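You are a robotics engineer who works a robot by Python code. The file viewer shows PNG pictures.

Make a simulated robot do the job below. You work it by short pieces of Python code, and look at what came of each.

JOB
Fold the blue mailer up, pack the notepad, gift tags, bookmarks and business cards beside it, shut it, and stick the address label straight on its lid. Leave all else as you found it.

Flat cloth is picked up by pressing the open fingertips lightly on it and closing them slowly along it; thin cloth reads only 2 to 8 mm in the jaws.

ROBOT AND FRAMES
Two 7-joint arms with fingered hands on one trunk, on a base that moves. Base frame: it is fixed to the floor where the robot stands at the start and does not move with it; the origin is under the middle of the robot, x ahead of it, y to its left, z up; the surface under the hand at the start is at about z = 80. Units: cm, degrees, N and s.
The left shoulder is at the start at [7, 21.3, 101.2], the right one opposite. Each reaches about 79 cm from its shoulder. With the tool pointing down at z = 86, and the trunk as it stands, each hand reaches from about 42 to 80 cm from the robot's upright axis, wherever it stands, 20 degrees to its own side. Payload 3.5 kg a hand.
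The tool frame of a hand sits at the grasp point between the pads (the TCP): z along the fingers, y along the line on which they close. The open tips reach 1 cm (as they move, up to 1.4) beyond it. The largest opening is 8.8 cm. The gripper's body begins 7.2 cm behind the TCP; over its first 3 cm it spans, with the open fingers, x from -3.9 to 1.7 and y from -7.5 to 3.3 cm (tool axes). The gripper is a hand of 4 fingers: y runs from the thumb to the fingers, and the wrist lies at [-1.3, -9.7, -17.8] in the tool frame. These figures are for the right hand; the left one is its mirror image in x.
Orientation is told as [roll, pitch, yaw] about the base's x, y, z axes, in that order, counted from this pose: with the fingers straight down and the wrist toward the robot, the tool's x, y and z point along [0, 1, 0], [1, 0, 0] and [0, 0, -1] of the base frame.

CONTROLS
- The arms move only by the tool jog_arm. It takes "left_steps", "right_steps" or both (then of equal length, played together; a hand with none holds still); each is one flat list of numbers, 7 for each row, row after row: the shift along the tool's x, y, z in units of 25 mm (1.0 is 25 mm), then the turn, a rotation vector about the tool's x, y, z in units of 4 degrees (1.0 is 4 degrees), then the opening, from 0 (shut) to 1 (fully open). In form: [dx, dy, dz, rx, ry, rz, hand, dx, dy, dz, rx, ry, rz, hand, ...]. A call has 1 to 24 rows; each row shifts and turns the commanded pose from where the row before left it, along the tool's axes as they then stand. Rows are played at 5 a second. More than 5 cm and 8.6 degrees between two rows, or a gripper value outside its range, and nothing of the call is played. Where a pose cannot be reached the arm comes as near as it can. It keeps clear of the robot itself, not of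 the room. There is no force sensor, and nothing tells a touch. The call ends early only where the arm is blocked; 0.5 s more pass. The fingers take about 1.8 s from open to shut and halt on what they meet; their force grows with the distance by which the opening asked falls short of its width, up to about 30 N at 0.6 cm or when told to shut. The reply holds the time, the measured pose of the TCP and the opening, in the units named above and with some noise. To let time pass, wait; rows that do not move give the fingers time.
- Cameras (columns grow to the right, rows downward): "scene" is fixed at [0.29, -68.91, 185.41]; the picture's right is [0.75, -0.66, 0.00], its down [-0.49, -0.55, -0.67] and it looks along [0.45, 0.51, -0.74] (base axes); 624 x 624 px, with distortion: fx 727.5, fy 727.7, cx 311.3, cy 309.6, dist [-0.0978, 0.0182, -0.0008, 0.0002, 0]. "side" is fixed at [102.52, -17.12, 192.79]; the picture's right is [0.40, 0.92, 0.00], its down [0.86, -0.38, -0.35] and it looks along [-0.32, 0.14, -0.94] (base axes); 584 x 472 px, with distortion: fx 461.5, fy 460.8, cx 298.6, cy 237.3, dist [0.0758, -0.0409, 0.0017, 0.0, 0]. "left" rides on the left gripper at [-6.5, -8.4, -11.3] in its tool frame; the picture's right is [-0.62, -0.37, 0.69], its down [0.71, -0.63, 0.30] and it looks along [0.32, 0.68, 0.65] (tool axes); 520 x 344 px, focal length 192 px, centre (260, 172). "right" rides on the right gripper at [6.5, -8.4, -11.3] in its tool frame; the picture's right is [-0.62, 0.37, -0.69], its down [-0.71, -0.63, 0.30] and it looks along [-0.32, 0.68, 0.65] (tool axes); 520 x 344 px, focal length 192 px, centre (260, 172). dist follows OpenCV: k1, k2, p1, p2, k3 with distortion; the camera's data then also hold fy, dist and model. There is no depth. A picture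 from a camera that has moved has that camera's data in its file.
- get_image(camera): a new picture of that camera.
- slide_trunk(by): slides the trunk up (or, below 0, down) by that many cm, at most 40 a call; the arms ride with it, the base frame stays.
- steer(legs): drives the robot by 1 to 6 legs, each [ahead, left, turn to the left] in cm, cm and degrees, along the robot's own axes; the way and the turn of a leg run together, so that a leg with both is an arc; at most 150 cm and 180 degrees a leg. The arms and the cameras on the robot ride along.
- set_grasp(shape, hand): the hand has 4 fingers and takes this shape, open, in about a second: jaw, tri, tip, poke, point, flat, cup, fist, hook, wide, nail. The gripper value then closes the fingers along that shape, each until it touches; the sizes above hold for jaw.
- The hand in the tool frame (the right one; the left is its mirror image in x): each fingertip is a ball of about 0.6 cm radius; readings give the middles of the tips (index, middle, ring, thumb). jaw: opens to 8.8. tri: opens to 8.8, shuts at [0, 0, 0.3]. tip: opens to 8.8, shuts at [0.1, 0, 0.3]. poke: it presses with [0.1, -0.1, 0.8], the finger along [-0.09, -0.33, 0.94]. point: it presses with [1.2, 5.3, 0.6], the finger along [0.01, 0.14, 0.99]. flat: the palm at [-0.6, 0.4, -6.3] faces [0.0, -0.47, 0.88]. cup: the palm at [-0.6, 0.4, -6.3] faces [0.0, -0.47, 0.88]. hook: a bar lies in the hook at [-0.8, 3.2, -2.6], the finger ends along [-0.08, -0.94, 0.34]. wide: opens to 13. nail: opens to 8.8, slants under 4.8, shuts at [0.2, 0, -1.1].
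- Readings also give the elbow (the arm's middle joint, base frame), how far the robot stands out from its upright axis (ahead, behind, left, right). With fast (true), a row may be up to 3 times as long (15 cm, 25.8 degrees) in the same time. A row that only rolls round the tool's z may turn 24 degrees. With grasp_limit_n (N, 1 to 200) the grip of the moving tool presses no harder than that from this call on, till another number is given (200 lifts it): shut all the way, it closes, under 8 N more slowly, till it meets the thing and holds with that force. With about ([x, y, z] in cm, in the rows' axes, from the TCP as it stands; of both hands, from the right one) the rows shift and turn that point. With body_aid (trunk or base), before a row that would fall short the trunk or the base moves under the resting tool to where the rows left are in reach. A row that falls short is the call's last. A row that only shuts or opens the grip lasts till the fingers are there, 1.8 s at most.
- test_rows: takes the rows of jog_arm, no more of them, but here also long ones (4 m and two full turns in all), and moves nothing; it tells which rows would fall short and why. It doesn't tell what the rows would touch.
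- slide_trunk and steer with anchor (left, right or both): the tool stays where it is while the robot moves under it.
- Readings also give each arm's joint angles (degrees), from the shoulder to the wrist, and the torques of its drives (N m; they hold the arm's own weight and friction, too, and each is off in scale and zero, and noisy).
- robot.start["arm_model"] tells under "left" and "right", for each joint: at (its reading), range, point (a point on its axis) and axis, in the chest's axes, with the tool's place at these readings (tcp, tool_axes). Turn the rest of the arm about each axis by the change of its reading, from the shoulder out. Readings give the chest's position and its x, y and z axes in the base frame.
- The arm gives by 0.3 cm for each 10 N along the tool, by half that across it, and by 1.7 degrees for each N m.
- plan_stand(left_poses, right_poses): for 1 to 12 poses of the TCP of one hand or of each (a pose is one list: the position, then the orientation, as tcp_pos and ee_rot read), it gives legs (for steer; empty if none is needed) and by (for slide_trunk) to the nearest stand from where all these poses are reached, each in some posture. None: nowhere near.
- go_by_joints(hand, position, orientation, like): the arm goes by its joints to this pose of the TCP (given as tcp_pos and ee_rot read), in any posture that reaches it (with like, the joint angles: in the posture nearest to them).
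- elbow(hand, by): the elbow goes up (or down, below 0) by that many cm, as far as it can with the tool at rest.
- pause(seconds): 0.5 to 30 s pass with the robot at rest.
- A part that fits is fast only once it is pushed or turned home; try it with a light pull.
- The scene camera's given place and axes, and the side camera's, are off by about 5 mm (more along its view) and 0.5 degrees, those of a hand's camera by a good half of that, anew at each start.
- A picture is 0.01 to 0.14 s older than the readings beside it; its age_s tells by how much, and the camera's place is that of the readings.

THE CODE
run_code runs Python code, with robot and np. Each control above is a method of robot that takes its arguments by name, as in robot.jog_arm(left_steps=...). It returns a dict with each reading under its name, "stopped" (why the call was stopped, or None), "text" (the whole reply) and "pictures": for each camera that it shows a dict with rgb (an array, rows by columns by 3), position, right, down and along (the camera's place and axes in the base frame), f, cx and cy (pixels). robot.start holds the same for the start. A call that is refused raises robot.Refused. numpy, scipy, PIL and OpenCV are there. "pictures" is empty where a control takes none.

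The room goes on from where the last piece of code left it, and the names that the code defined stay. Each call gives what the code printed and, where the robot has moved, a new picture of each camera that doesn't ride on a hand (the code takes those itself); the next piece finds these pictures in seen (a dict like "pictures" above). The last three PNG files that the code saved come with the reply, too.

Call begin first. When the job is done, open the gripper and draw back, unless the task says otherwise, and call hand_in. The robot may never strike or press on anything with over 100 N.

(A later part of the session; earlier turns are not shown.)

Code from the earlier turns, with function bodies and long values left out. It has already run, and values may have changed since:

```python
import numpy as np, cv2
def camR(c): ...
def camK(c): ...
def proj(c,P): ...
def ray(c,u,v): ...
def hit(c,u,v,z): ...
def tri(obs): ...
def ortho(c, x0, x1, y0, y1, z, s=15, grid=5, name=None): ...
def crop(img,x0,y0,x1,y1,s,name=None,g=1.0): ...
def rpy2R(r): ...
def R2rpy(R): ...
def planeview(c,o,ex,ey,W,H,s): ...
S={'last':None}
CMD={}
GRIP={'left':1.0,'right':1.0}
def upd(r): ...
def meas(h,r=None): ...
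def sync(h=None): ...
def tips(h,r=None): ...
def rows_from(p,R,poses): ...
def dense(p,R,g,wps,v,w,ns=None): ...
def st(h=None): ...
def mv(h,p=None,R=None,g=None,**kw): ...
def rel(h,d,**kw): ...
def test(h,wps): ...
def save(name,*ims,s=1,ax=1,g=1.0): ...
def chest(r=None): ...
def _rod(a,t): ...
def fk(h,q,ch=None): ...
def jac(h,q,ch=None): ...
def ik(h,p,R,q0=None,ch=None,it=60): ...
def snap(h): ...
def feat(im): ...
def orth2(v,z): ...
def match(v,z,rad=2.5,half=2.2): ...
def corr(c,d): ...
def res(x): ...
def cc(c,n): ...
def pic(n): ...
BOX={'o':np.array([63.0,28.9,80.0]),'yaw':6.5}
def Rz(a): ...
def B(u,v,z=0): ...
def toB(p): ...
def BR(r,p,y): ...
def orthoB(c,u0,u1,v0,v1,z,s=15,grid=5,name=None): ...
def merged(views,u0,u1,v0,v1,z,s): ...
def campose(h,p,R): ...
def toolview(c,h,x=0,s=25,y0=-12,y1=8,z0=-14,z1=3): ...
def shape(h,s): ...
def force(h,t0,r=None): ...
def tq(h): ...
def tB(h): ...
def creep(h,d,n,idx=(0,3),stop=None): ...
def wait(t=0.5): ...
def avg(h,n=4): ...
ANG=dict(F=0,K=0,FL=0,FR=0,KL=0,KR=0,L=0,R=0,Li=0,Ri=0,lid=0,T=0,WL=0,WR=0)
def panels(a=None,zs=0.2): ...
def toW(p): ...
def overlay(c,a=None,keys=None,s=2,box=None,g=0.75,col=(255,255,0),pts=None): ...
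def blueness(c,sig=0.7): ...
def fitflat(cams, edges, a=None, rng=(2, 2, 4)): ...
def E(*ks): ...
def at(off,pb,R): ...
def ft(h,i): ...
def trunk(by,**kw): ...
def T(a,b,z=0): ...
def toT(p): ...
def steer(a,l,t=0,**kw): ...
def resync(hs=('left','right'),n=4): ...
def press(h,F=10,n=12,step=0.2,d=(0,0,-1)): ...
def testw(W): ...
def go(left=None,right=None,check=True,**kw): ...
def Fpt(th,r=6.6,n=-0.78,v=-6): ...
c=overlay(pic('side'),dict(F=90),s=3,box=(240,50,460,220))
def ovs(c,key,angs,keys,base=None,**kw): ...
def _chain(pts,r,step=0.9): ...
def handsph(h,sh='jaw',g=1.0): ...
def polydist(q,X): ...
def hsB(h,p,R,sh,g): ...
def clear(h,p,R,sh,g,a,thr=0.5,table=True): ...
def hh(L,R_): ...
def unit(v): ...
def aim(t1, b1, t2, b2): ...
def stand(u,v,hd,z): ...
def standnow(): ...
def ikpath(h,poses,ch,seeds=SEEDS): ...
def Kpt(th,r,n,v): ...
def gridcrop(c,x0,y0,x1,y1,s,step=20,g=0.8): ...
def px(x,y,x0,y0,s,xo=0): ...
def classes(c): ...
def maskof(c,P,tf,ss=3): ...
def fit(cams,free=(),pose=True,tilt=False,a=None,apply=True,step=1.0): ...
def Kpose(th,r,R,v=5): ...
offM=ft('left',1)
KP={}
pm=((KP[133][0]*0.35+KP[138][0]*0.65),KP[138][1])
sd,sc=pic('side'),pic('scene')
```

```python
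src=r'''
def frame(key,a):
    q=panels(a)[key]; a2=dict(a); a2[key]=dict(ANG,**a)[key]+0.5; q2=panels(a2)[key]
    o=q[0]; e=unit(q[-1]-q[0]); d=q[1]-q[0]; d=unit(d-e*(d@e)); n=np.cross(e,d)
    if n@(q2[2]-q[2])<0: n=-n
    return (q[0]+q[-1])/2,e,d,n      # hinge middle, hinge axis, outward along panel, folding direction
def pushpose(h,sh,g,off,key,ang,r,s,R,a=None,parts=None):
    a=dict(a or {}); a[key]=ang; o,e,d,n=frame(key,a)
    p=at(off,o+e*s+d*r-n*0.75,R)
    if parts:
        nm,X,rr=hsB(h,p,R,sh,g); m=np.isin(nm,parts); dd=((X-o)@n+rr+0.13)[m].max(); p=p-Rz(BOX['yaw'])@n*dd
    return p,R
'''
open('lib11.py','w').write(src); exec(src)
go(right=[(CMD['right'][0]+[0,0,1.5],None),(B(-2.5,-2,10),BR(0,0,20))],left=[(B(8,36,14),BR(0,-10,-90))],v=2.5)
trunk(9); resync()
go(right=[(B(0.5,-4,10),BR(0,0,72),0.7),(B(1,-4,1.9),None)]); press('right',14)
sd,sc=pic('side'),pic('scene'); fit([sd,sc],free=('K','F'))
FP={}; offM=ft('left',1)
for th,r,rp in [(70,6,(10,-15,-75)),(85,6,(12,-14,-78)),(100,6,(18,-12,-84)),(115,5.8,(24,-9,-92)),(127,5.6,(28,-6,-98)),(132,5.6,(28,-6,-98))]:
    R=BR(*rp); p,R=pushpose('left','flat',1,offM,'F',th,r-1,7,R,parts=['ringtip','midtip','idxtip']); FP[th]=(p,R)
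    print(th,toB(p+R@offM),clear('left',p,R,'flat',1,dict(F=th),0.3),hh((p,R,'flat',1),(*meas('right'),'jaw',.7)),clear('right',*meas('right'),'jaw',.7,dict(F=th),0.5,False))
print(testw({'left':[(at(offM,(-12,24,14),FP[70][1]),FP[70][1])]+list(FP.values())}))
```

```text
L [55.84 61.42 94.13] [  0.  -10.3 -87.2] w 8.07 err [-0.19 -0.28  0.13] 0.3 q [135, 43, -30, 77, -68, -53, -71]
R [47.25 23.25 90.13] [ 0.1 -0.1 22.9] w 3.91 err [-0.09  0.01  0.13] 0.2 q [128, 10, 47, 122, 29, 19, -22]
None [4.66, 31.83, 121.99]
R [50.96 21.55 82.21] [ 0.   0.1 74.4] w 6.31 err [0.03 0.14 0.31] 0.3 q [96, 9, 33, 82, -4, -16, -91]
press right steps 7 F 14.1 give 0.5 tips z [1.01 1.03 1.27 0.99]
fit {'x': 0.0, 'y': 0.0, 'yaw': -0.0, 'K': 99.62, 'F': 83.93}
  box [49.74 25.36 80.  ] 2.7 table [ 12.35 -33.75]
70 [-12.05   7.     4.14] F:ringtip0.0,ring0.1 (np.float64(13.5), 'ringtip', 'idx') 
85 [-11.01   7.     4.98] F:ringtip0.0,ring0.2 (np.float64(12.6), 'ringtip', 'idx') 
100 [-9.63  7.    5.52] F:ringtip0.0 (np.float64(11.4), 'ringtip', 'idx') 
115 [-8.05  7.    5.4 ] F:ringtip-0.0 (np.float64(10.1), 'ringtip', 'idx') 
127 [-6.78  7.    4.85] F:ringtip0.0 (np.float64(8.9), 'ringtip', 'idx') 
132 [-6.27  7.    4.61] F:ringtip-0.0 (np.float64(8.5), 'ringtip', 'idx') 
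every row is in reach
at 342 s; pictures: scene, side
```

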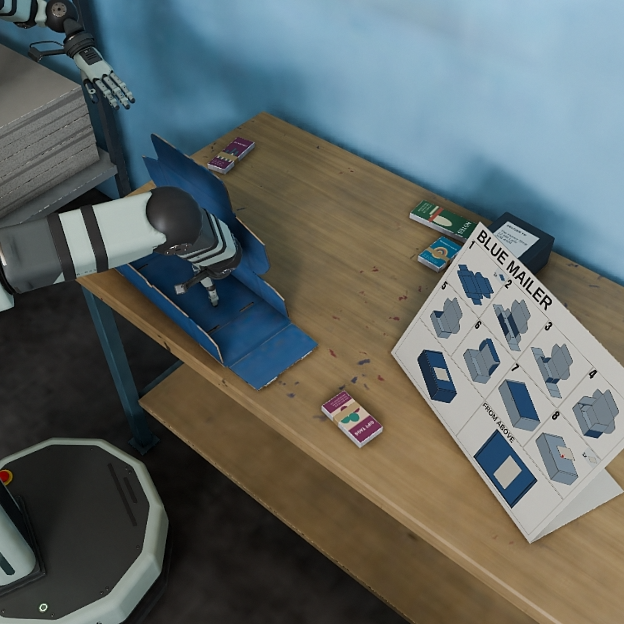

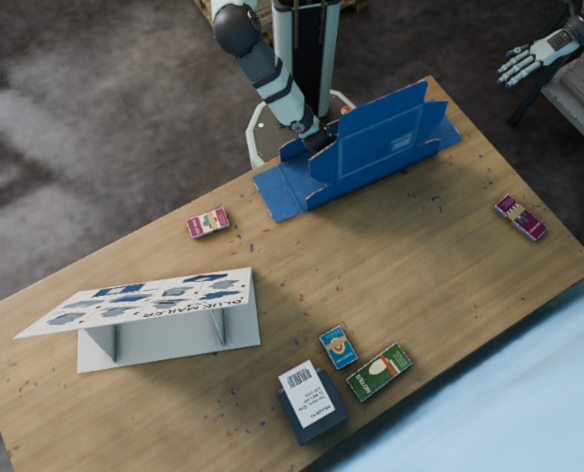

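```python
R=FP[70][1]
go(left=[(at(offM,(-12,26,16),R),R),(at(offM,(-13.5,12,10),R),R),FP[70]],v=2.5)
go(left=[FP[t] for t in (85,100,115,127)],v=0.8); 
a=overlay(pic('right'),dict(F=127),['F','FL','FR'],s=1.3,box=(0,0,520,344)); b=overlay(pic('scene'),dict(F=127),['F','FL','FR'],s=3); print(tB('left'))
go(left=[FP[t] for t in (115,100,85,70)],v=1.2); wait()
sd,sc=pic('side'),pic('scene'); fit([sd,sc],free=('K','F'))
save('a.png',a,b,overlay(pic('left'),None,['F','FL','FR'],s=1.3,box=(0,0,520,344)))
```

```text
L [34.33 39.28 80.27] [ 10.2 -14.9 -72.5] w 8.07 err [ 0.01 -0.02  0.11] 0.3 q [72, 52, 18, 129, -52, 22, -148]
L [43.26 40.51 82.02] [ 28.3  -6.1 -95.7] w 8.07 err [-0.11 -0.09 -0.07] 0.5 q [95, 49, 12, 123, -35, 15, -152]
[[ -8.66   7.92   4.11]
 [ -6.97   6.93   4.8 ]
 [ -5.59   7.35   6.16]
 [-11.29  11.62   4.51]]
L [34.55 39.32 80.12] [ 10.1 -14.9 -72.3] w 8.07 err [ 0.23  0.02 -0.04] 0.1 q [73, 52, 18, 129, -52, 22, -148]
fit {'x': 0.0, 'y': -0.0, 'yaw': -0.0, 'K': 99.62, 'F': 86.53}
  box [49.74 25.36 80.  ] 2.7 table [ 12.36 -33.75]
at 354 s; pictures: scene, side, a.png
```

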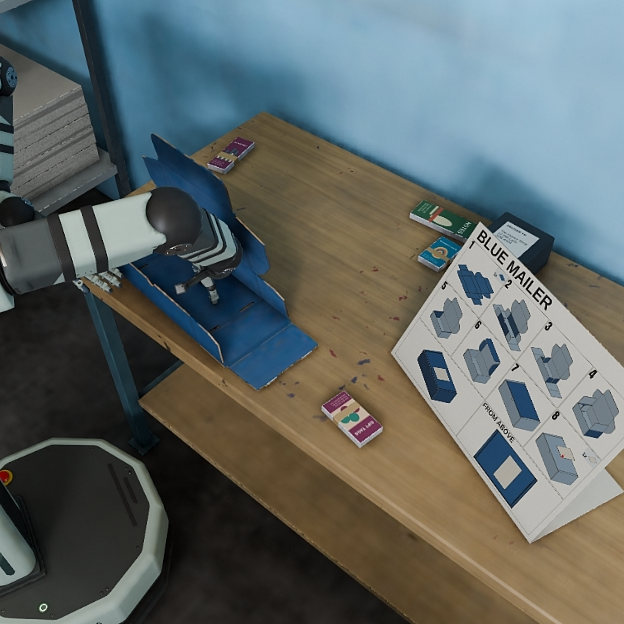

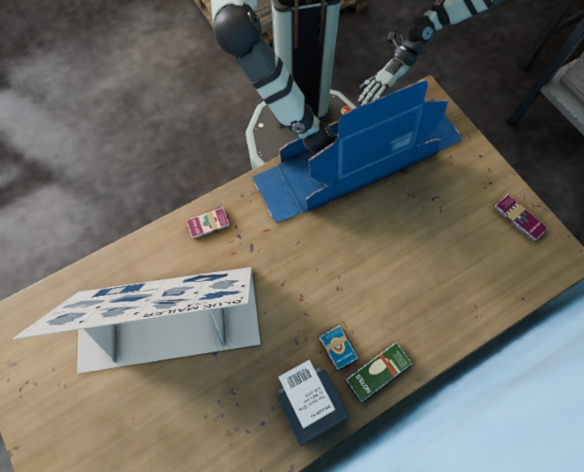

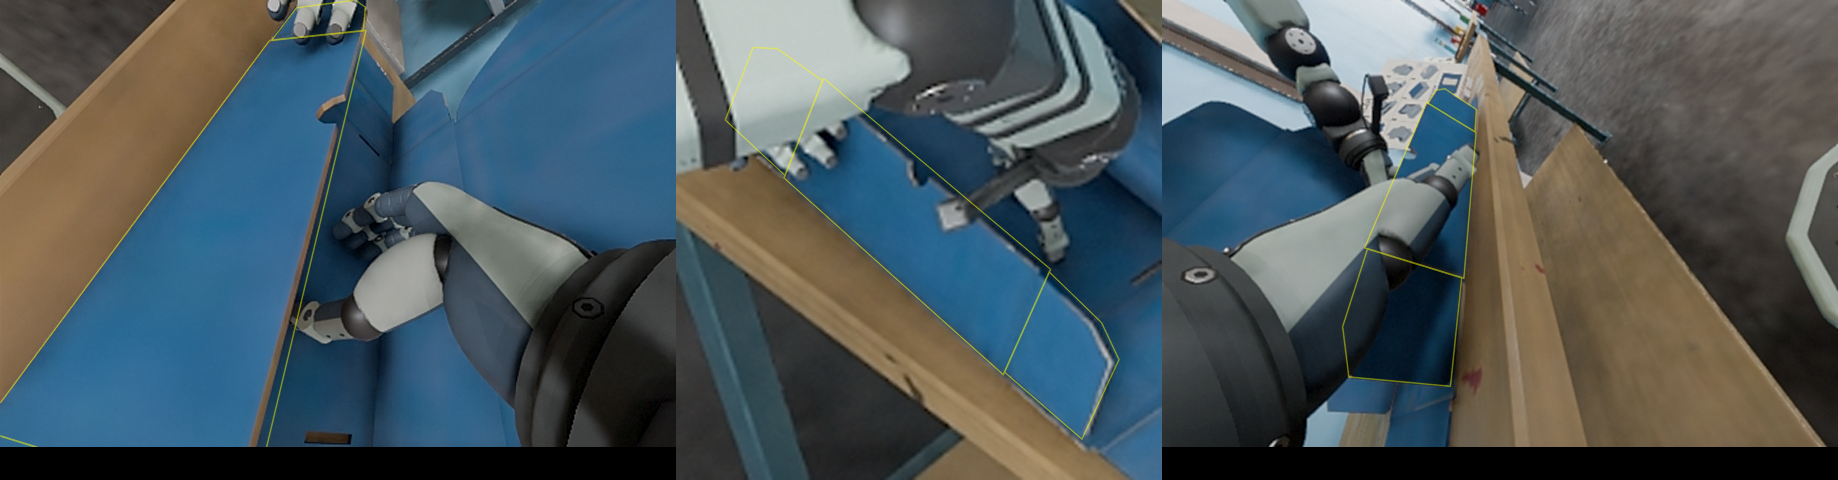

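```python
go(left=[FP[t] for t in (85,100,115,127,132)],v=0.8,quiet=True); wait()
go(left=[FP[t] for t in (127,115,100,85,70)],v=1.2,quiet=True); wait()
sd,sc=pic('side'),pic('scene'); fit([sd,sc],free=('F',))
save('a.png',ovs(pic('right'),'F',(90,85,95),['F'],s=1.3,box=(0,0,520,344)))
```

```text
fit {'x': 0.02, 'y': -0.0, 'yaw': -0.05, 'F': 90.4}
  box [49.76 25.36 80.  ] 2.7 table [ 12.37 -33.75]
at 361 s; pictures: scene, side, a.png
```

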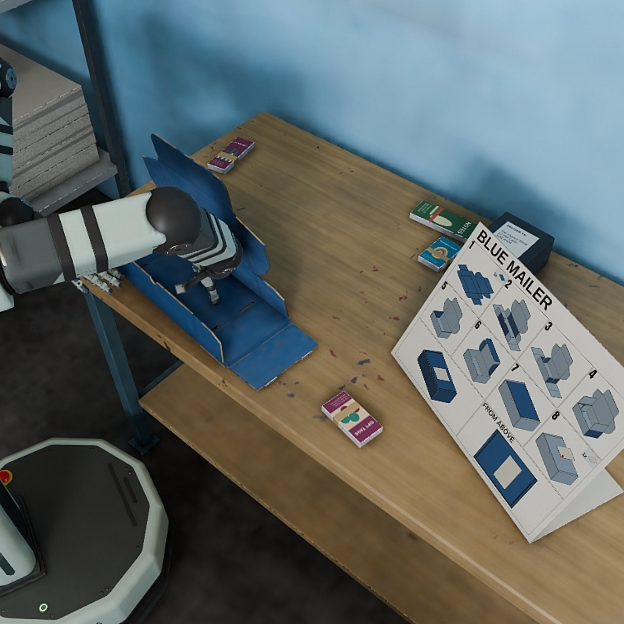

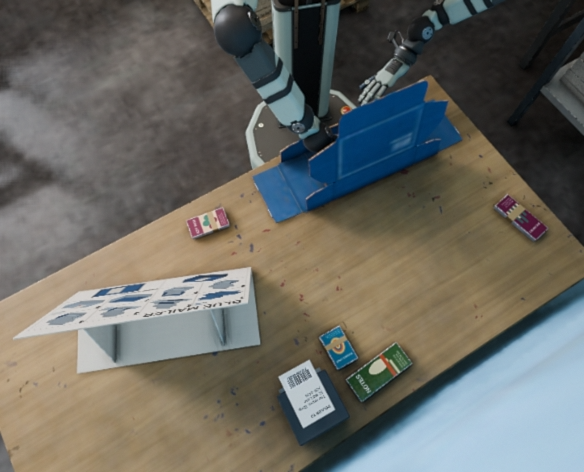

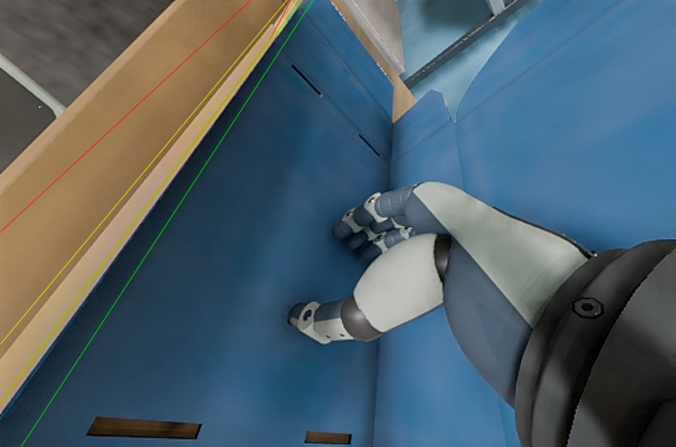

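```python
ANG.update(F=91,KL=0,lid=0,T=0)
R=BR(0,-15,-65)
go(left=[(at(offM,(-14,14,11),FP[70][1]),FP[70][1]),(B(-11,26,12),R)],v=2.5,quiet=True); shape('left','point'); wait(); offP=ft('left',0); print(S['last']['left_fingertips'])
def earplan(h,key,plan,a=None,r=5.6,s=1.0,other=None):
    out={}
    for ph,rp in plan:
        R=BR(*rp); p,R=pushpose(h,'point',1,offP,key,ph,r,s,R,a); out[ph]=(p,R); a2=dict(a or {}); a2[key]=ph
        o='right' if h=='left' else 'left'; Lp=(p,R,'point',1); Rp=(*meas(o),'jaw',GRIP[o])
        print(ph,toB(p+R@offP),clear(h,p,R,'point',1,a2,0.3),'| hh',(hh(Lp,Rp) if h=='left' else hh(Rp,Lp))[0])
    return out
EF=earplan('left','FL',[(-15,(0,-15,-50)),(0,(0,-15,-52)),(22,(0,-15,-58)),(45,(0,-15,-68)),(68,(0,-15,-78)),(90,(0,-15,-88)),(112,(0,-15,-98)),(132,(0,-12,-105))])
print(testw({'left':list(EF.values())}))
EK=earplan('left','KL',[(-15,(0,-20,-105)),(0,(0,-20,-105)),(22,(0,-20,-100)),(45,(0,-18,-92)),(68,(0,-15,-82)),(90,(0,-12,-70)),(112,(0,-8,-58)),(132,(0,-5,-48))],a=dict(K=94,FL=95))
print(testw({'left':list(EK.values())}))
```

```text
[[-1.15, 5.32, 0.08], [0.83, -0.6, -4.83], [2.14, -0.83, -5.28], [-1.53, 2.6, -2.22]]
-15 [-10.34  17.57   5.14] FL:idxtip-0.0,idx0.1 | hh 19.6
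0 [-8.91 17.95  5.11] FL:idxtip-0.0,idx0.1 | hh 19.2
22 [-6.76 17.82  5.07] FL:idxtip-0.1,idx0.2 | hh 18.0
45 [-4.74 16.84  5.04] FL:idxtip-0.1,idx0.2 | hh 16.3
68 [-3.25 15.14  5.01] FL:idxtip-0.1,idx0.3 | hh 14.2
90 [-2.57 13.1   5.  ] FL:idxtip-0.1,idx0.3 | hh 12.0
112 [-2.69 10.95  5.  ] FL:idxtip-0.1,idx0.2 | hh 10.1
132 [-3.5   9.16  5.02] FL:idxtip-0.1,idx0.2 | hh 8.9
every row is in reach
-15 [10.08 17.57  5.24] KL:idxtip-0.0,idx0.0 | hh 17.4
0 [ 8.66 17.95  5.14] KL:idxtip-0.1,idx0.1 | hh 17.3
22 [ 6.51 17.82  4.99] KL:idxtip-0.1,idx0.2 | hh 16.5
45 [ 4.49 16.84  4.85] KL:idxtip-0.1,idx0.3 | hh 15.1
68 [ 3.01 15.14  4.75] KL:idxtip-0.1,idx0.3 | hh 13.2
90 [ 2.32 13.1   4.7 ] KL:idxtip-0.1,idx0.2 | hh 11.2
112 [ 2.45 10.95  4.71] KL:idxtip-0.2,idx0.1 | hh 9.0
132 [3.26 9.16 4.76] KL:idxtip-0.2,idx0.0 | hh 7.3
every row is in reach
at 364 s; pictures: scene, side
```

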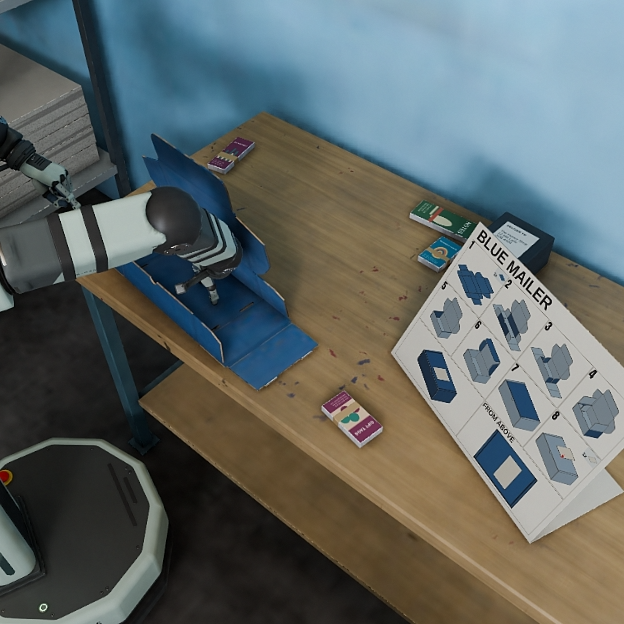

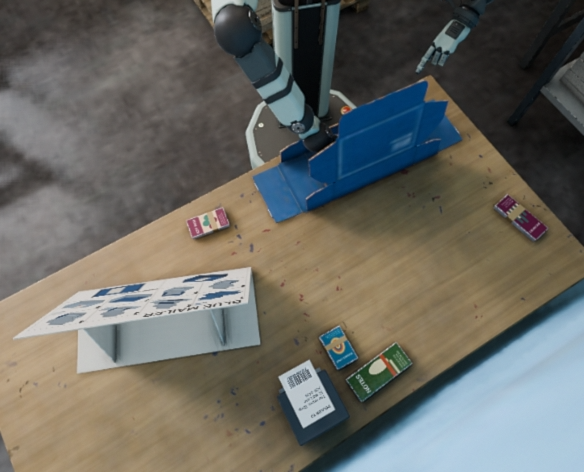

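```python
p,R=EF[-15]
go(left=[(p+[-0.5,0,6],R),(p,R)],v=2.5,quiet=True)
go(left=[EF[t] for t in (0,22,45)],v=0.7,w=3,quiet=True); a=overlay(pic('left'),dict(FL=45),['F','FL'],s=1.2,box=(100,0,520,344))
go(left=[EF[t] for t in (68,90,112,132)],v=0.7,w=3); b=overlay(pic('left'),dict(FL=132),['F','FL'],s=1.2,box=(100,0,520,344))
go(left=[EF[t] for t in (112,90,68)],v=1.0,w=4,quiet=True); wait()
c=ovs(pic('left'),'FL',(90,80,100),['F','FL'],s=1.2,box=(100,0,520,344))
save('a.png',a,b,c)
```

```text
Traceback (most recent call last):
  File "code57", line 3, in <module>
    go(left=[(p+[-0.5,0,6],R),(p,R)],v=2.5,quiet=True)
    ~~^^^^^^^^^^^^^^^^^^^^^^^^^^^^^^^^^^^^^^^^^^^^^^^^
RuntimeError: not played: left hand would fall short: row 1 (row 1: joint 4 at its end (1 is at the shoulder); short by 2.2 cm and 7.0 degrees; another posture of the arm reaches the last pose; with body_aid the robot looks for a place from which the rows are in reach)
at 364 s; pictures: scene, side
```

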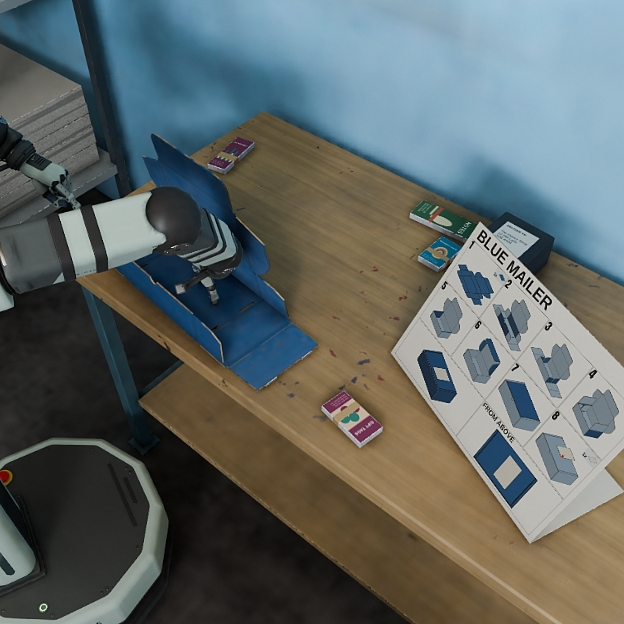

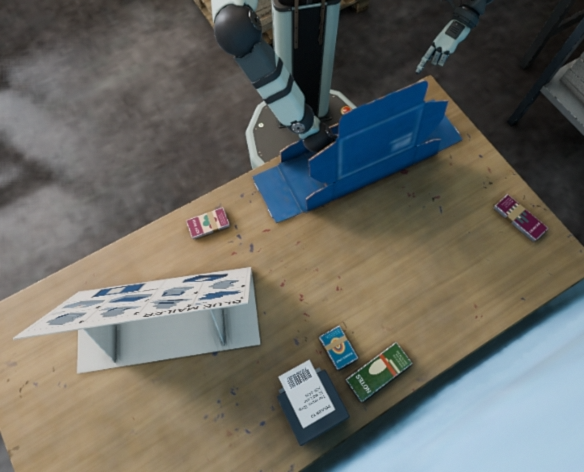

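```python
EF=earplan('left','FL',[(-15,(0,-15,-65)),(0,(0,-15,-63)),(22,(0,-15,-65)),(45,(0,-15,-70)),(68,(0,-15,-78)),(90,(0,-15,-88)),(112,(0,-15,-98)),(132,(0,-12,-105))])
print(tB('left')[0]); p,R=EF[-15]
go(left=[(p+[-0.3,0,4],R),(p,R)],v=2.5,quiet=True)
go(left=[EF[t] for t in (0,22,45)],v=0.7,w=3,quiet=True); a=overlay(pic('left'),dict(FL=45),['F','FL'],s=1.2,box=(100,0,520,344))
go(left=[EF[t] for t in (68,90,112,132)],v=0.7,w=3); b=overlay(pic('left'),dict(FL=132),['F','FL'],s=1.2,box=(100,0,520,344))
go(left=[EF[t] for t in (112,90,68)],v=1.0,w=4,quiet=True); wait()
c=ovs(pic('left'),'FL',(90,80,100),['F','FL'],s=1.2,box=(100,0,520,344))
save('a.png',a,b,c)
```

```text
-15 [-10.34  17.57   5.14] FL:idx-0.0,idxtip0.0 | hh 19.7
0 [-8.91 17.95  5.11] FL:idxtip-0.0,idx0.1 | hh 19.2
22 [-6.76 17.82  5.07] FL:idxtip-0.1,idx0.2 | hh 18.0
45 [-4.74 16.84  5.04] FL:idxtip-0.1,idx0.2 | hh 16.3
68 [-3.25 15.14  5.01] FL:idxtip-0.1,idx0.3 | hh 14.2
90 [-2.57 13.1   5.  ] FL:idxtip-0.1,idx0.3 | hh 12.0
112 [-2.69 10.95  5.  ] FL:idxtip-0.1,idx0.2 | hh 10.1
132 [-3.5   9.16  5.02] FL:idxtip-0.1,idx0.2 | hh 8.9
[-9.79 20.96 13.25]
L [47.96 39.17 83.73] [   0.   -11.7 -102.2] w 8.04 err [-0.12 -0.03 -0.26] 0.3 q [104, 30, 6, 96, -34, -25, -106]
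at 375 s; pictures: scene, side, a.png
```

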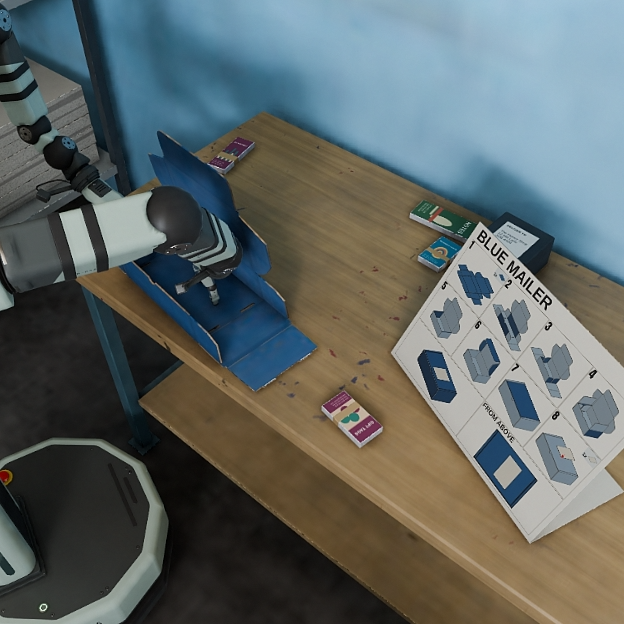

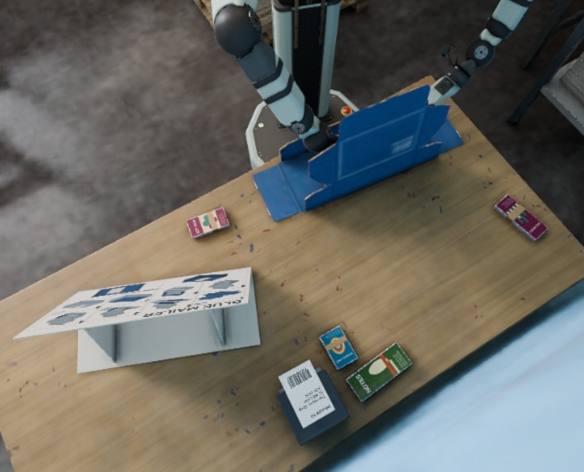

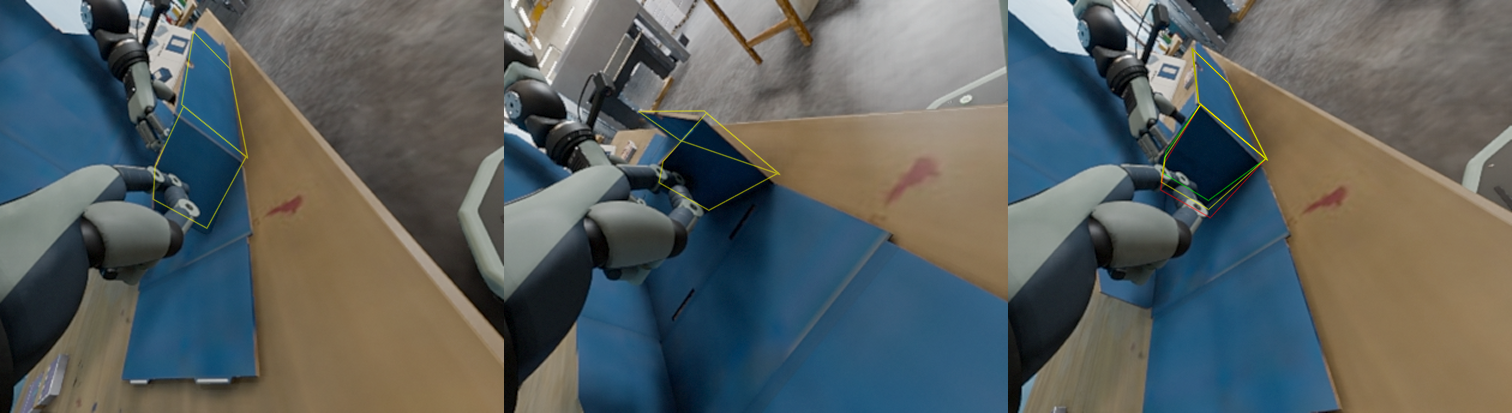

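```python
go(left=[(CMD['left'][0]+[0,3,1],None),(B(-3,24,14),BR(0,0,-75))],v=2.5,quiet=True); wait()
sd,sc=pic('side'),pic('scene'); ANG['FL']=90; fit([sd,sc],free=('K','F','L'))
save('a.png',ovs(pic('left'),'FL',(90,80,100),['floor','L','Li','F','FL'],s=1.5,box=(0,0,520,344)),ovs(pic('right'),'FL',(90,80,100),['floor','FL'],s=1.5,box=(0,0,400,344)))
```

```text
fit {'x': 0.29, 'y': -0.03, 'yaw': -1.48, 'K': 98.18, 'F': 89.19, 'L': 0.4}
  box [50.05 25.33 80.  ] 1.2 table [ 12.66 -33.83]
at 377 s; pictures: scene, side, a.png
```

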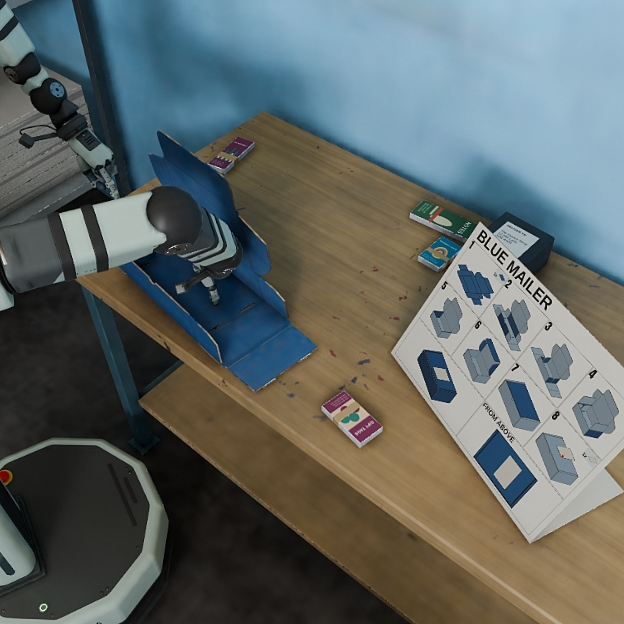

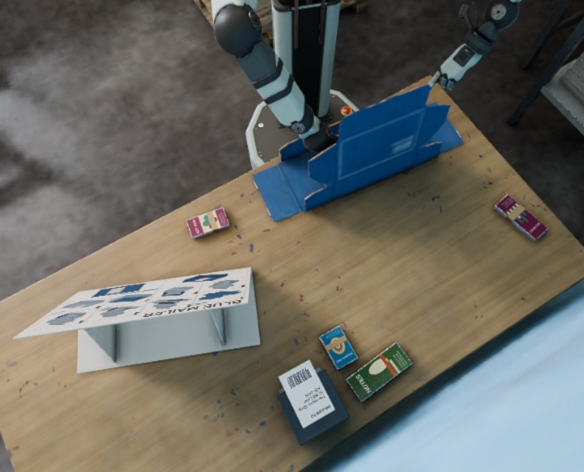

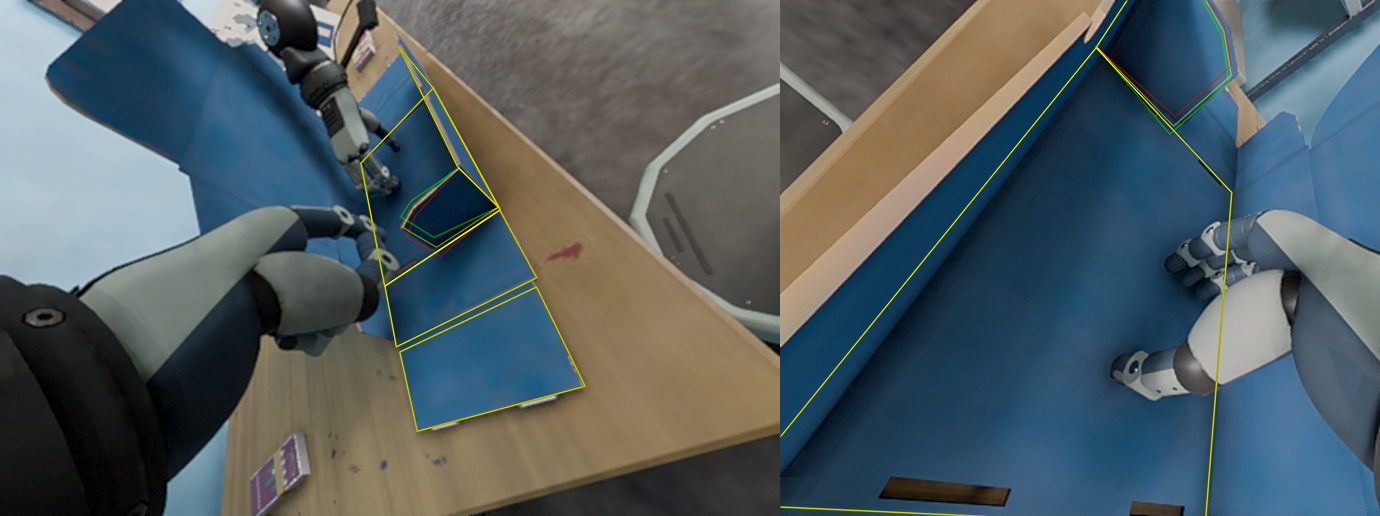

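```python
EK={}
for K_,pl in ((98,[(-18,(0,-20,-105)),(0,(0,-20,-105))]),(96,[(22,(0,-20,-100))]),(94,[(45,(0,-18,-92)),(68,(0,-15,-82))]),(93,[(90,(0,-12,-70)),(112,(0,-8,-58)),(131,(0,-5,-48))])):
    EK.update(earplan('left','KL',pl,a=dict(K=K_),s=1.2))
p,R=EK[-18]
go(left=[(at(offP,(6,26,9),R),R),(at(offP,(10.5,23,5.5),R),R),(p,R)],v=2.5,quiet=True)
go(left=[EK[t] for t in (0,22,45)],v=0.7,w=3,quiet=True); a=overlay(pic('right'),dict(KL=45,K=95),['K','KL'],s=1.6,box=(150,0,450,200))
go(left=[EK[t] for t in (68,90,112,131)],v=0.7,w=3); b=overlay(pic('right'),dict(KL=131,K=93),['K','KL'],s=1.6,box=(150,0,450,200))
go(left=[EK[t] for t in (112,90,68)],v=1.0,w=4,quiet=True)
go(left=[(CMD['left'][0]+[0,3,1],None),(B(0,26,14),BR(0,0,-75))],v=2.5,quiet=True); wait()
sd,sc=pic('side'),pic('scene'); ANG.update(KL=90,K=94); fit([sd,sc],free=('K','F'))
save('b.png',ovs(pic('left'),'KL',(90,80,100),['floor','L','KL','FL'],s=1.5,box=(100,50,450,344)),ovs(pic('right'),'KL',(90,80,100),['KL'],s=2,box=(150,0,450,200)))
save('a.png',a,b)
```

```text
-18 [ 9.96 17.44  5.59] KL:idxtip-0.0,idx0.0 | hh 17.1
0 [ 8.28 17.95  5.35] KL:idxtip-0.0,idx0.2 | hh 17.1
22 [ 6.32 17.82  5.13] KL:idxtip-0.1,idx0.3 | hh 16.4
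45 [ 4.47 16.84  5.05] KL:idxtip-0.1,idx0.3 | hh 15.1
68 [ 2.99 15.14  4.94] KL:idxtip-0.1,idx0.3 | hh 13.2
90 [ 2.39 13.1   5.  ] KL:idxtip-0.1,idx0.2 | hh 11.1
112 [ 2.52 10.95  5.01] KL:idxtip-0.2,idx0.1 | hh 9.0
131 [3.27 9.24 5.05] KL:idxtip-0.2,idx0.0 | hh 7.4
Traceback (most recent call last):
  File "code60", line 6, in <module>
    go(left=[(at(offP,(6,26,9),R),R),(at(offP,(10.5,23,5.5),R),R),(p,R)],v=2.5,quiet=True)
    ~~^^^^^^^^^^^^^^^^^^^^^^^^^^^^^^^^^^^^^^^^^^^^^^^^^^^^^^^^^^^^^^^^^^^^^^^^^^^^^^^^^^^^
RuntimeError: not played: left hand would fall short: row 2 (row 2: the arm is stretched; short by 0.6 cm and 0.0 degrees; another posture of the arm reaches the last pose; with body_aid the robot looks for a place from which the rows are in reach)
at 377 s; pictures: scene, side
```

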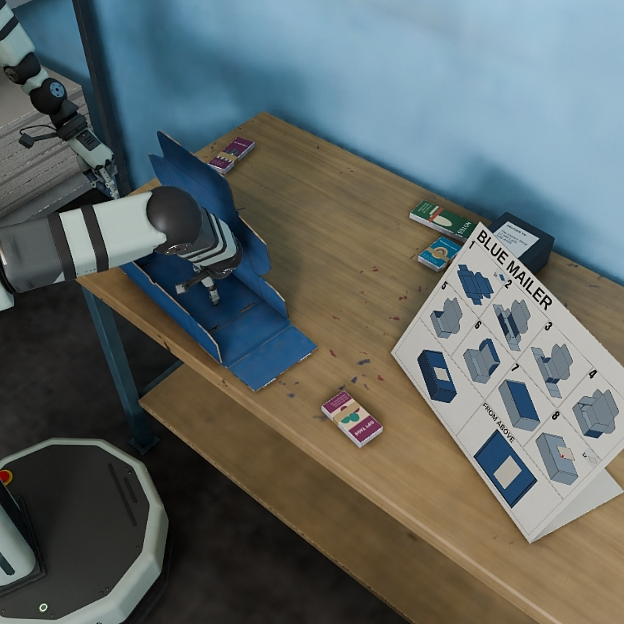

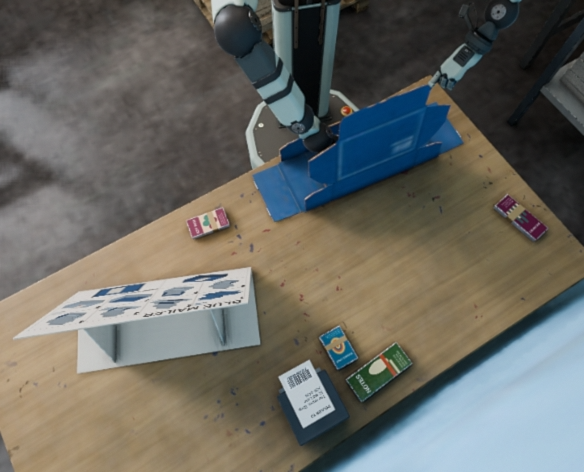

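```python
EK.update(earplan('left','KL',[(-18,(0,-18,-92)),(0,(0,-18,-97))],a=dict(K=98),s=1.2)); EK.update(earplan('left','KL',[(22,(0,-18,-96))],a=dict(K=96),s=1.2))
p,R=EK[-18]
go(left=[(at(offP,(5,24,9),R),R),(at(offP,(10,22,5.6),R),R),(p,R)],v=2.5,quiet=True)
go(left=[EK[t] for t in (0,22,45)],v=0.7,w=3,quiet=True); a=overlay(pic('right'),dict(KL=45,K=95),['K','KL'],s=1.6,box=(150,0,450,200))
go(left=[EK[t] for t in (68,90,112,131)],v=0.7,w=3); b=overlay(pic('right'),dict(KL=131,K=93),['K','KL'],s=1.6,box=(150,0,450,200))
go(left=[EK[t] for t in (112,90,68)],v=1.0,w=4,quiet=True)
go(left=[(CMD['left'][0]+[0,3,1],None),(B(0,26,14),BR(0,0,-75))],v=2.5,quiet=True); wait()
sd,sc=pic('side'),pic('scene'); ANG.update(KL=90,K=94); fit([sd,sc],free=('K','F'))
save('b.png',ovs(pic('left'),'KL',(90,80,100),['floor','L','KL','FL'],s=1.5,box=(100,50,450,344)),ovs(pic('right'),'KL',(90,80,100),['KL'],s=2,box=(150,0,450,200)))
save('a.png',a,b)
```

```text
-18 [ 9.96 17.44  5.59] KL:idx-0.0,idxtip0.0 | hh 17.1
0 [ 8.28 17.95  5.35] KL:idxtip-0.0,idx0.1 | hh 17.1
22 [ 6.32 17.82  5.13] KL:idxtip-0.1,idx0.2 | hh 16.4
L [50.76 39.8  84.73] [  0.1  -5.2 -46.5] w 0.0 err [0.42 0.51 0.07] 0.4 q [107, 38, 15, 118, -16, 28, -76]
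fit {'x': -1.41, 'y': -2.84, 'yaw': 19.39, 'K': 97.55, 'F': 61.25}
  box [48.64 22.48 80.  ] 20.6 table [ 10.86 -36.44]
at 392 s; pictures: scene, side, b.png, a.png
```

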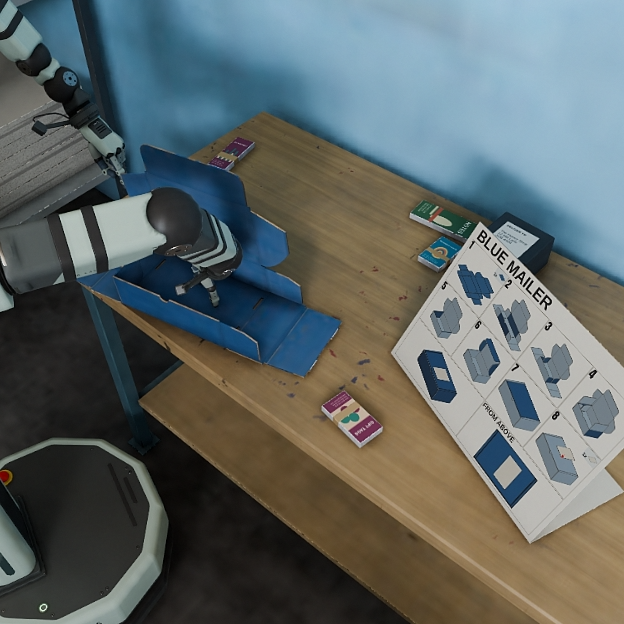

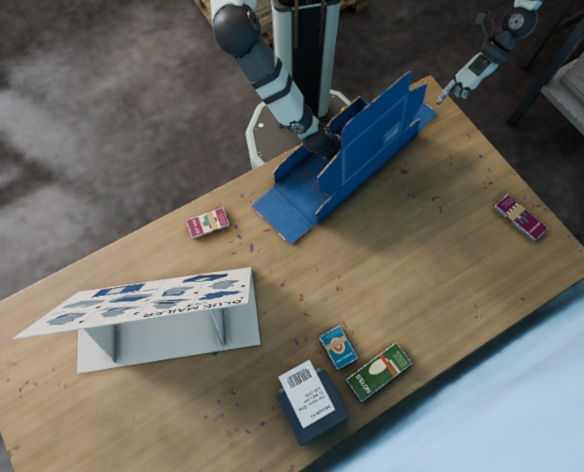

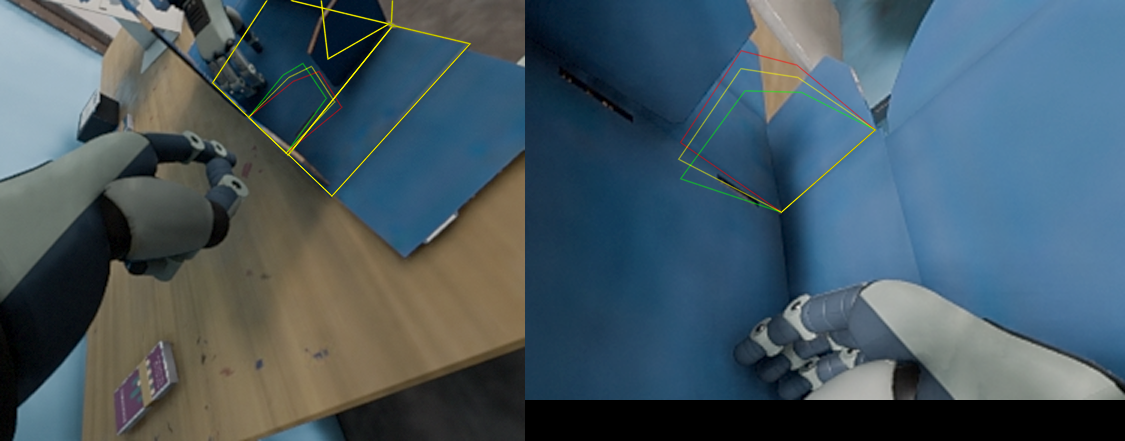

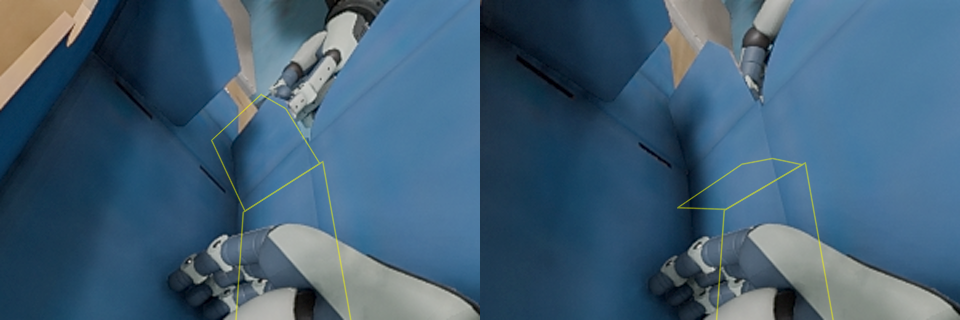

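```python
ANG.update(KL=3,F=90); sd,sc=pic('side'),pic('scene'); fit([sd,sc],free=('K','KL'))
print(standnow(),tB('right'))
save('a.png',overlay(pic('left'),None,['floor','L','KL','FL','K'],s=1.5,box=(100,0,520,344)),overlay(pic('right'),None,['floor','L','KL','FL'],s=1.5,box=(0,0,450,344)))
UB={}
for th in (104,98,85,70,58,52,48,44):
    R=BR(0,-5 if th>80 else 3,-35); a=dict(K=th); o,e,d,n=frame('K',a); p=at(offP,o+e*6+d*6.6+n*0.75,R); UB[th]=(p,R)
    print(th,toB(p+R@offP),clear('left',p,R,'point',1,a,0.3),hh((p,R,'point',1),(*meas('right'),'jaw',.7)))
print(testw({'left':[(at(offP,(-1,14,13),UB[104][1]),UB[104][1])]+list(UB.values())}))
```

```text
fit {'x': -0.0, 'y': -0.01, 'yaw': -0.01, 'K': 97.57, 'KL': 6.14}
  box [48.64 22.48 80.  ] 20.6 table [ 10.85 -36.44]
(np.float64(-38.09358498954234), np.float64(24.095296537792198), -32.45907552029862, np.float64(122.39)) [[ 3.22  1.09  0.96]
 [ 4.72  0.51  0.88]
 [ 5.89 -0.24  1.25]
 [-0.24 -4.92  0.94]]
104 [5.93 6.   6.42] K:idx-0.2,idxtip-0.1 lid:palm-1.2,ring-0.6,idx-0.3 WL:palm-0.8,ring-0.2 (np.float64(3.8), 'idxtip', 'idx')
98 [6.59 6.   6.63] K:idxtip-0.1,idx-0.1 lid:palm-0.5,idx-0.1,ring0.0 WL:palm-0.4,ring0.2 (np.float64(4.2), 'idxtip', 'idx')
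85 [8.08 6.   6.84] K:idxtip-0.1,idx0.1 lid:idx0.1 (np.float64(5.0), 'idxtip', 'mid')
70 [9.8  6.   6.66] K:idxtip-0.1,idx0.3 (np.float64(5.8), 'idxtip', 'ring')
58 [11.11  6.    6.19] K:idxtip-0.0 (np.float64(6.3), 'idxtip', 'ring')
52 [11.72  6.    5.86] K:idxtip0.0 (np.float64(6.6), 'idxtip', 'ring')
48 [12.11  6.    5.61] K:idxtip0.0 (np.float64(6.8), 'idxtip', 'ring')
44 [12.48  6.    5.32] K:idxtip0.0 (np.float64(7.0), 'idxtip', 'ring')
left hand would fall short: row 1, 2 (row 1: joint 4 at its end (1 is at the shoulder); short by 8.4 cm and 28.0 degrees; another posture of the arm reaches the last pose; with body_aid the robot looks for a place from which the rows are in reach)
at 392 s; pictures: scene, side, a.png
```

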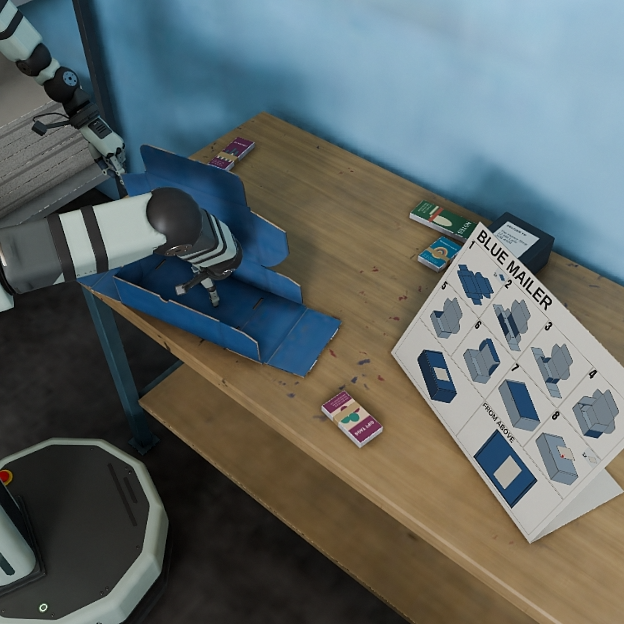

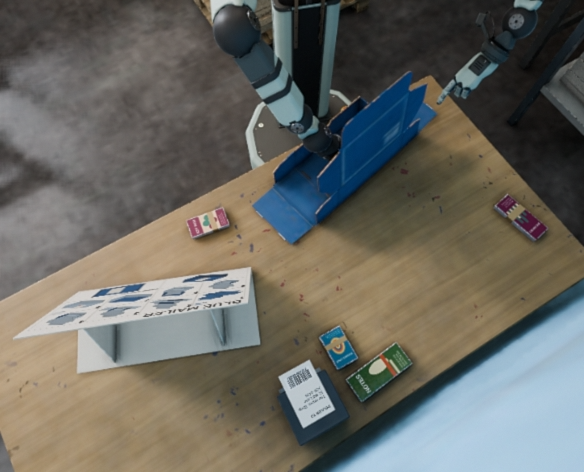

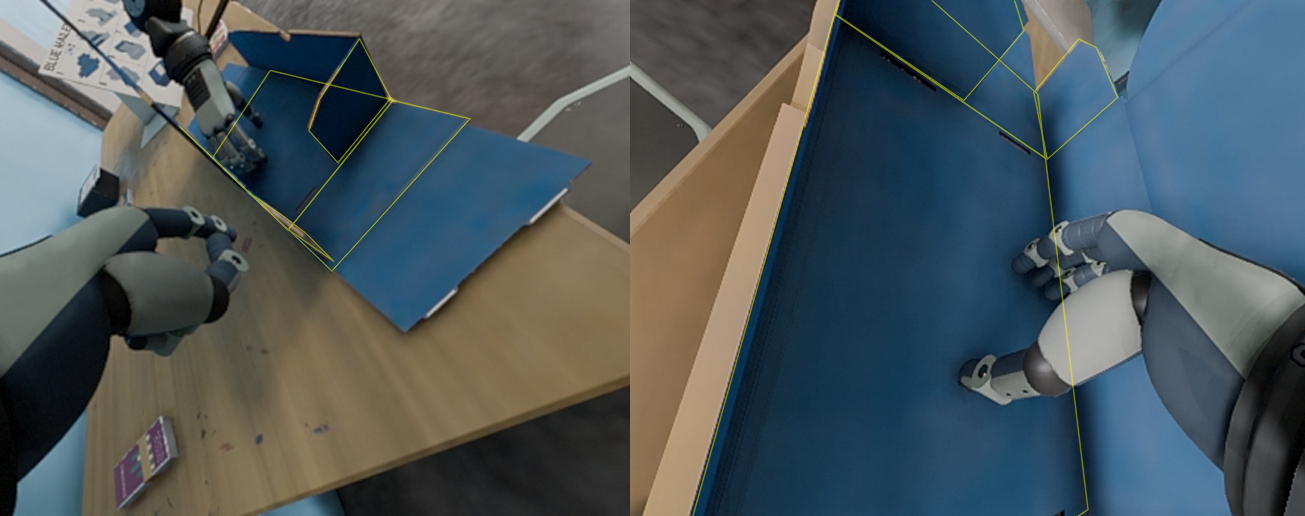

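```python
src=r'''
def tostand(u,v,hd,**kw):
    c=np.array(S['last']['chest position']); h0=S['last']['robot x, y, heading'][2]; t=BOX['yaw']+hd-h0
    d=(B(u,v)-c)@Rz(h0)
    if abs(t)>1:   # a leg is an arc: undo its bend
        a=np.radians(t); M=np.array([[np.sin(a),np.cos(a)-1],[1-np.cos(a),np.sin(a)]])/a; d=np.linalg.solve(M,d[:2])
    print('leg',d[:2],t,'ends at table a,b',toT(B(u,v))[:2]); steer(float(d[0]),float(d[1]),float(t),**kw); print(np.round(standnow(),1))
'''
open('lib11.py','a').write(src); exec(src)
go(right=[(CMD['right'][0]+[0,0,2.5],None),(B(-0.5,-4,4),BR(0,0,62))],left=[(B(-2,26,14),BR(0,0,-70))],v=1.5)
tostand(-49,17,-18,anchor='both'); resync(); st()
print(testw({'left':[(at(offP,(-1,14,13),UB[104][1]),UB[104][1])]+list(UB.values())}))
```

```text
Traceback (most recent call last):
  File "code63", line 11, in <module>
    go(right=[(CMD['right'][0]+[0,0,2.5],None),(B(-0.5,-4,4),BR(0,0,62))],left=[(B(-2,26,14),BR(0,0,-70))],v=1.5)
    ~~^^^^^^^^^^^^^^^^^^^^^^^^^^^^^^^^^^^^^^^^^^^^^^^^^^^^^^^^^^^^^^^^^^^^^^^^^^^^^^^^^^^^^^^^^^^^^^^^^^^^^^^^^^^
RuntimeError: not played: left hand would fall short: row 1, 2 (row 1: joint 4 at its end (1 is at the shoulder); short by 3.3 cm and 6.0 degrees; the last pose is in reach with the trunk moved by -30.0 cm; with body_aid the robot looks for a place from which the rows are in reach)
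at 392 s; pictures: scene, side
```

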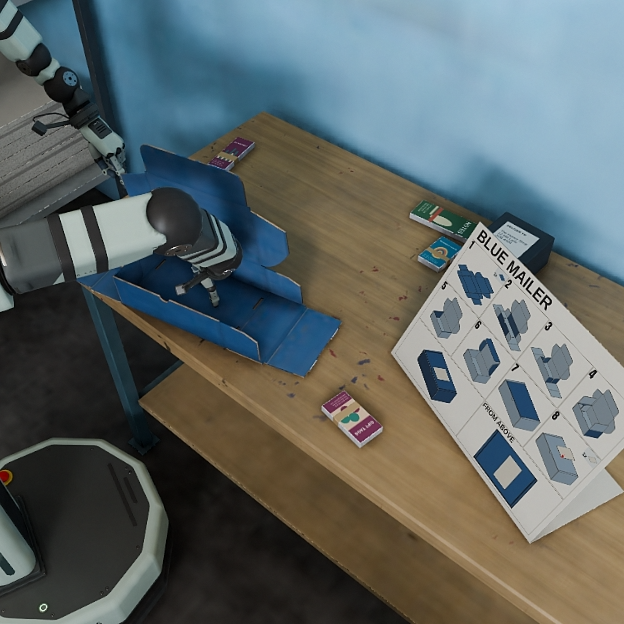

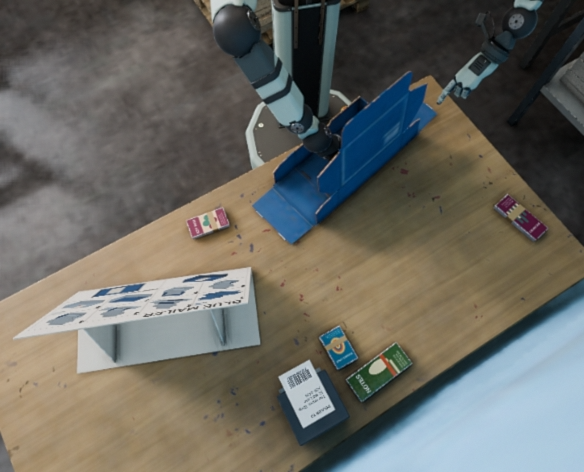

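```python
go(right=[(CMD['right'][0]+[0,0,2.5],None),(B(-0.5,-4,4),BR(0,0,62))],v=1.5)
tostand(-49,17,-18,anchor='both'); resync(); st()
print(testw({'left':[(at(offP,(2,22,14),UB[104][1]),UB[104][1]),(at(offP,(1,12,12),UB[104][1]),UB[104][1])]+list(UB.values())}))
```

```text
R [49.65 18.59 84.15] [ 0.1  0.2 82.2] w 5.97 err [0.07 0.03 0.15] 0.4 q [100, 12, 28, 85, -7, -23, -97]
leg [ -6.99 -11.17] 14.459075520298617 ends at table a,b [-40.65 -30.33]
steer None [-3.88, 21.57, 2.4]
[-48.8  17.3 -18.2 122.1]
L [49.61 51.52 93.77] [  0.    0.1 -73.5] w 8.03 err [0. 0. 0.] 0.0 q [116, 32, 5, 76, -24, -43, -86]
R [49.61 18.73 83.84] [-0.2  0.3 82.4] w 5.97 err [ 0. -0. -0.] 0.0 q [97, 14, 32, 76, -4, -22, -88]
every row is in reach
at 400 s; pictures: scene, side
```

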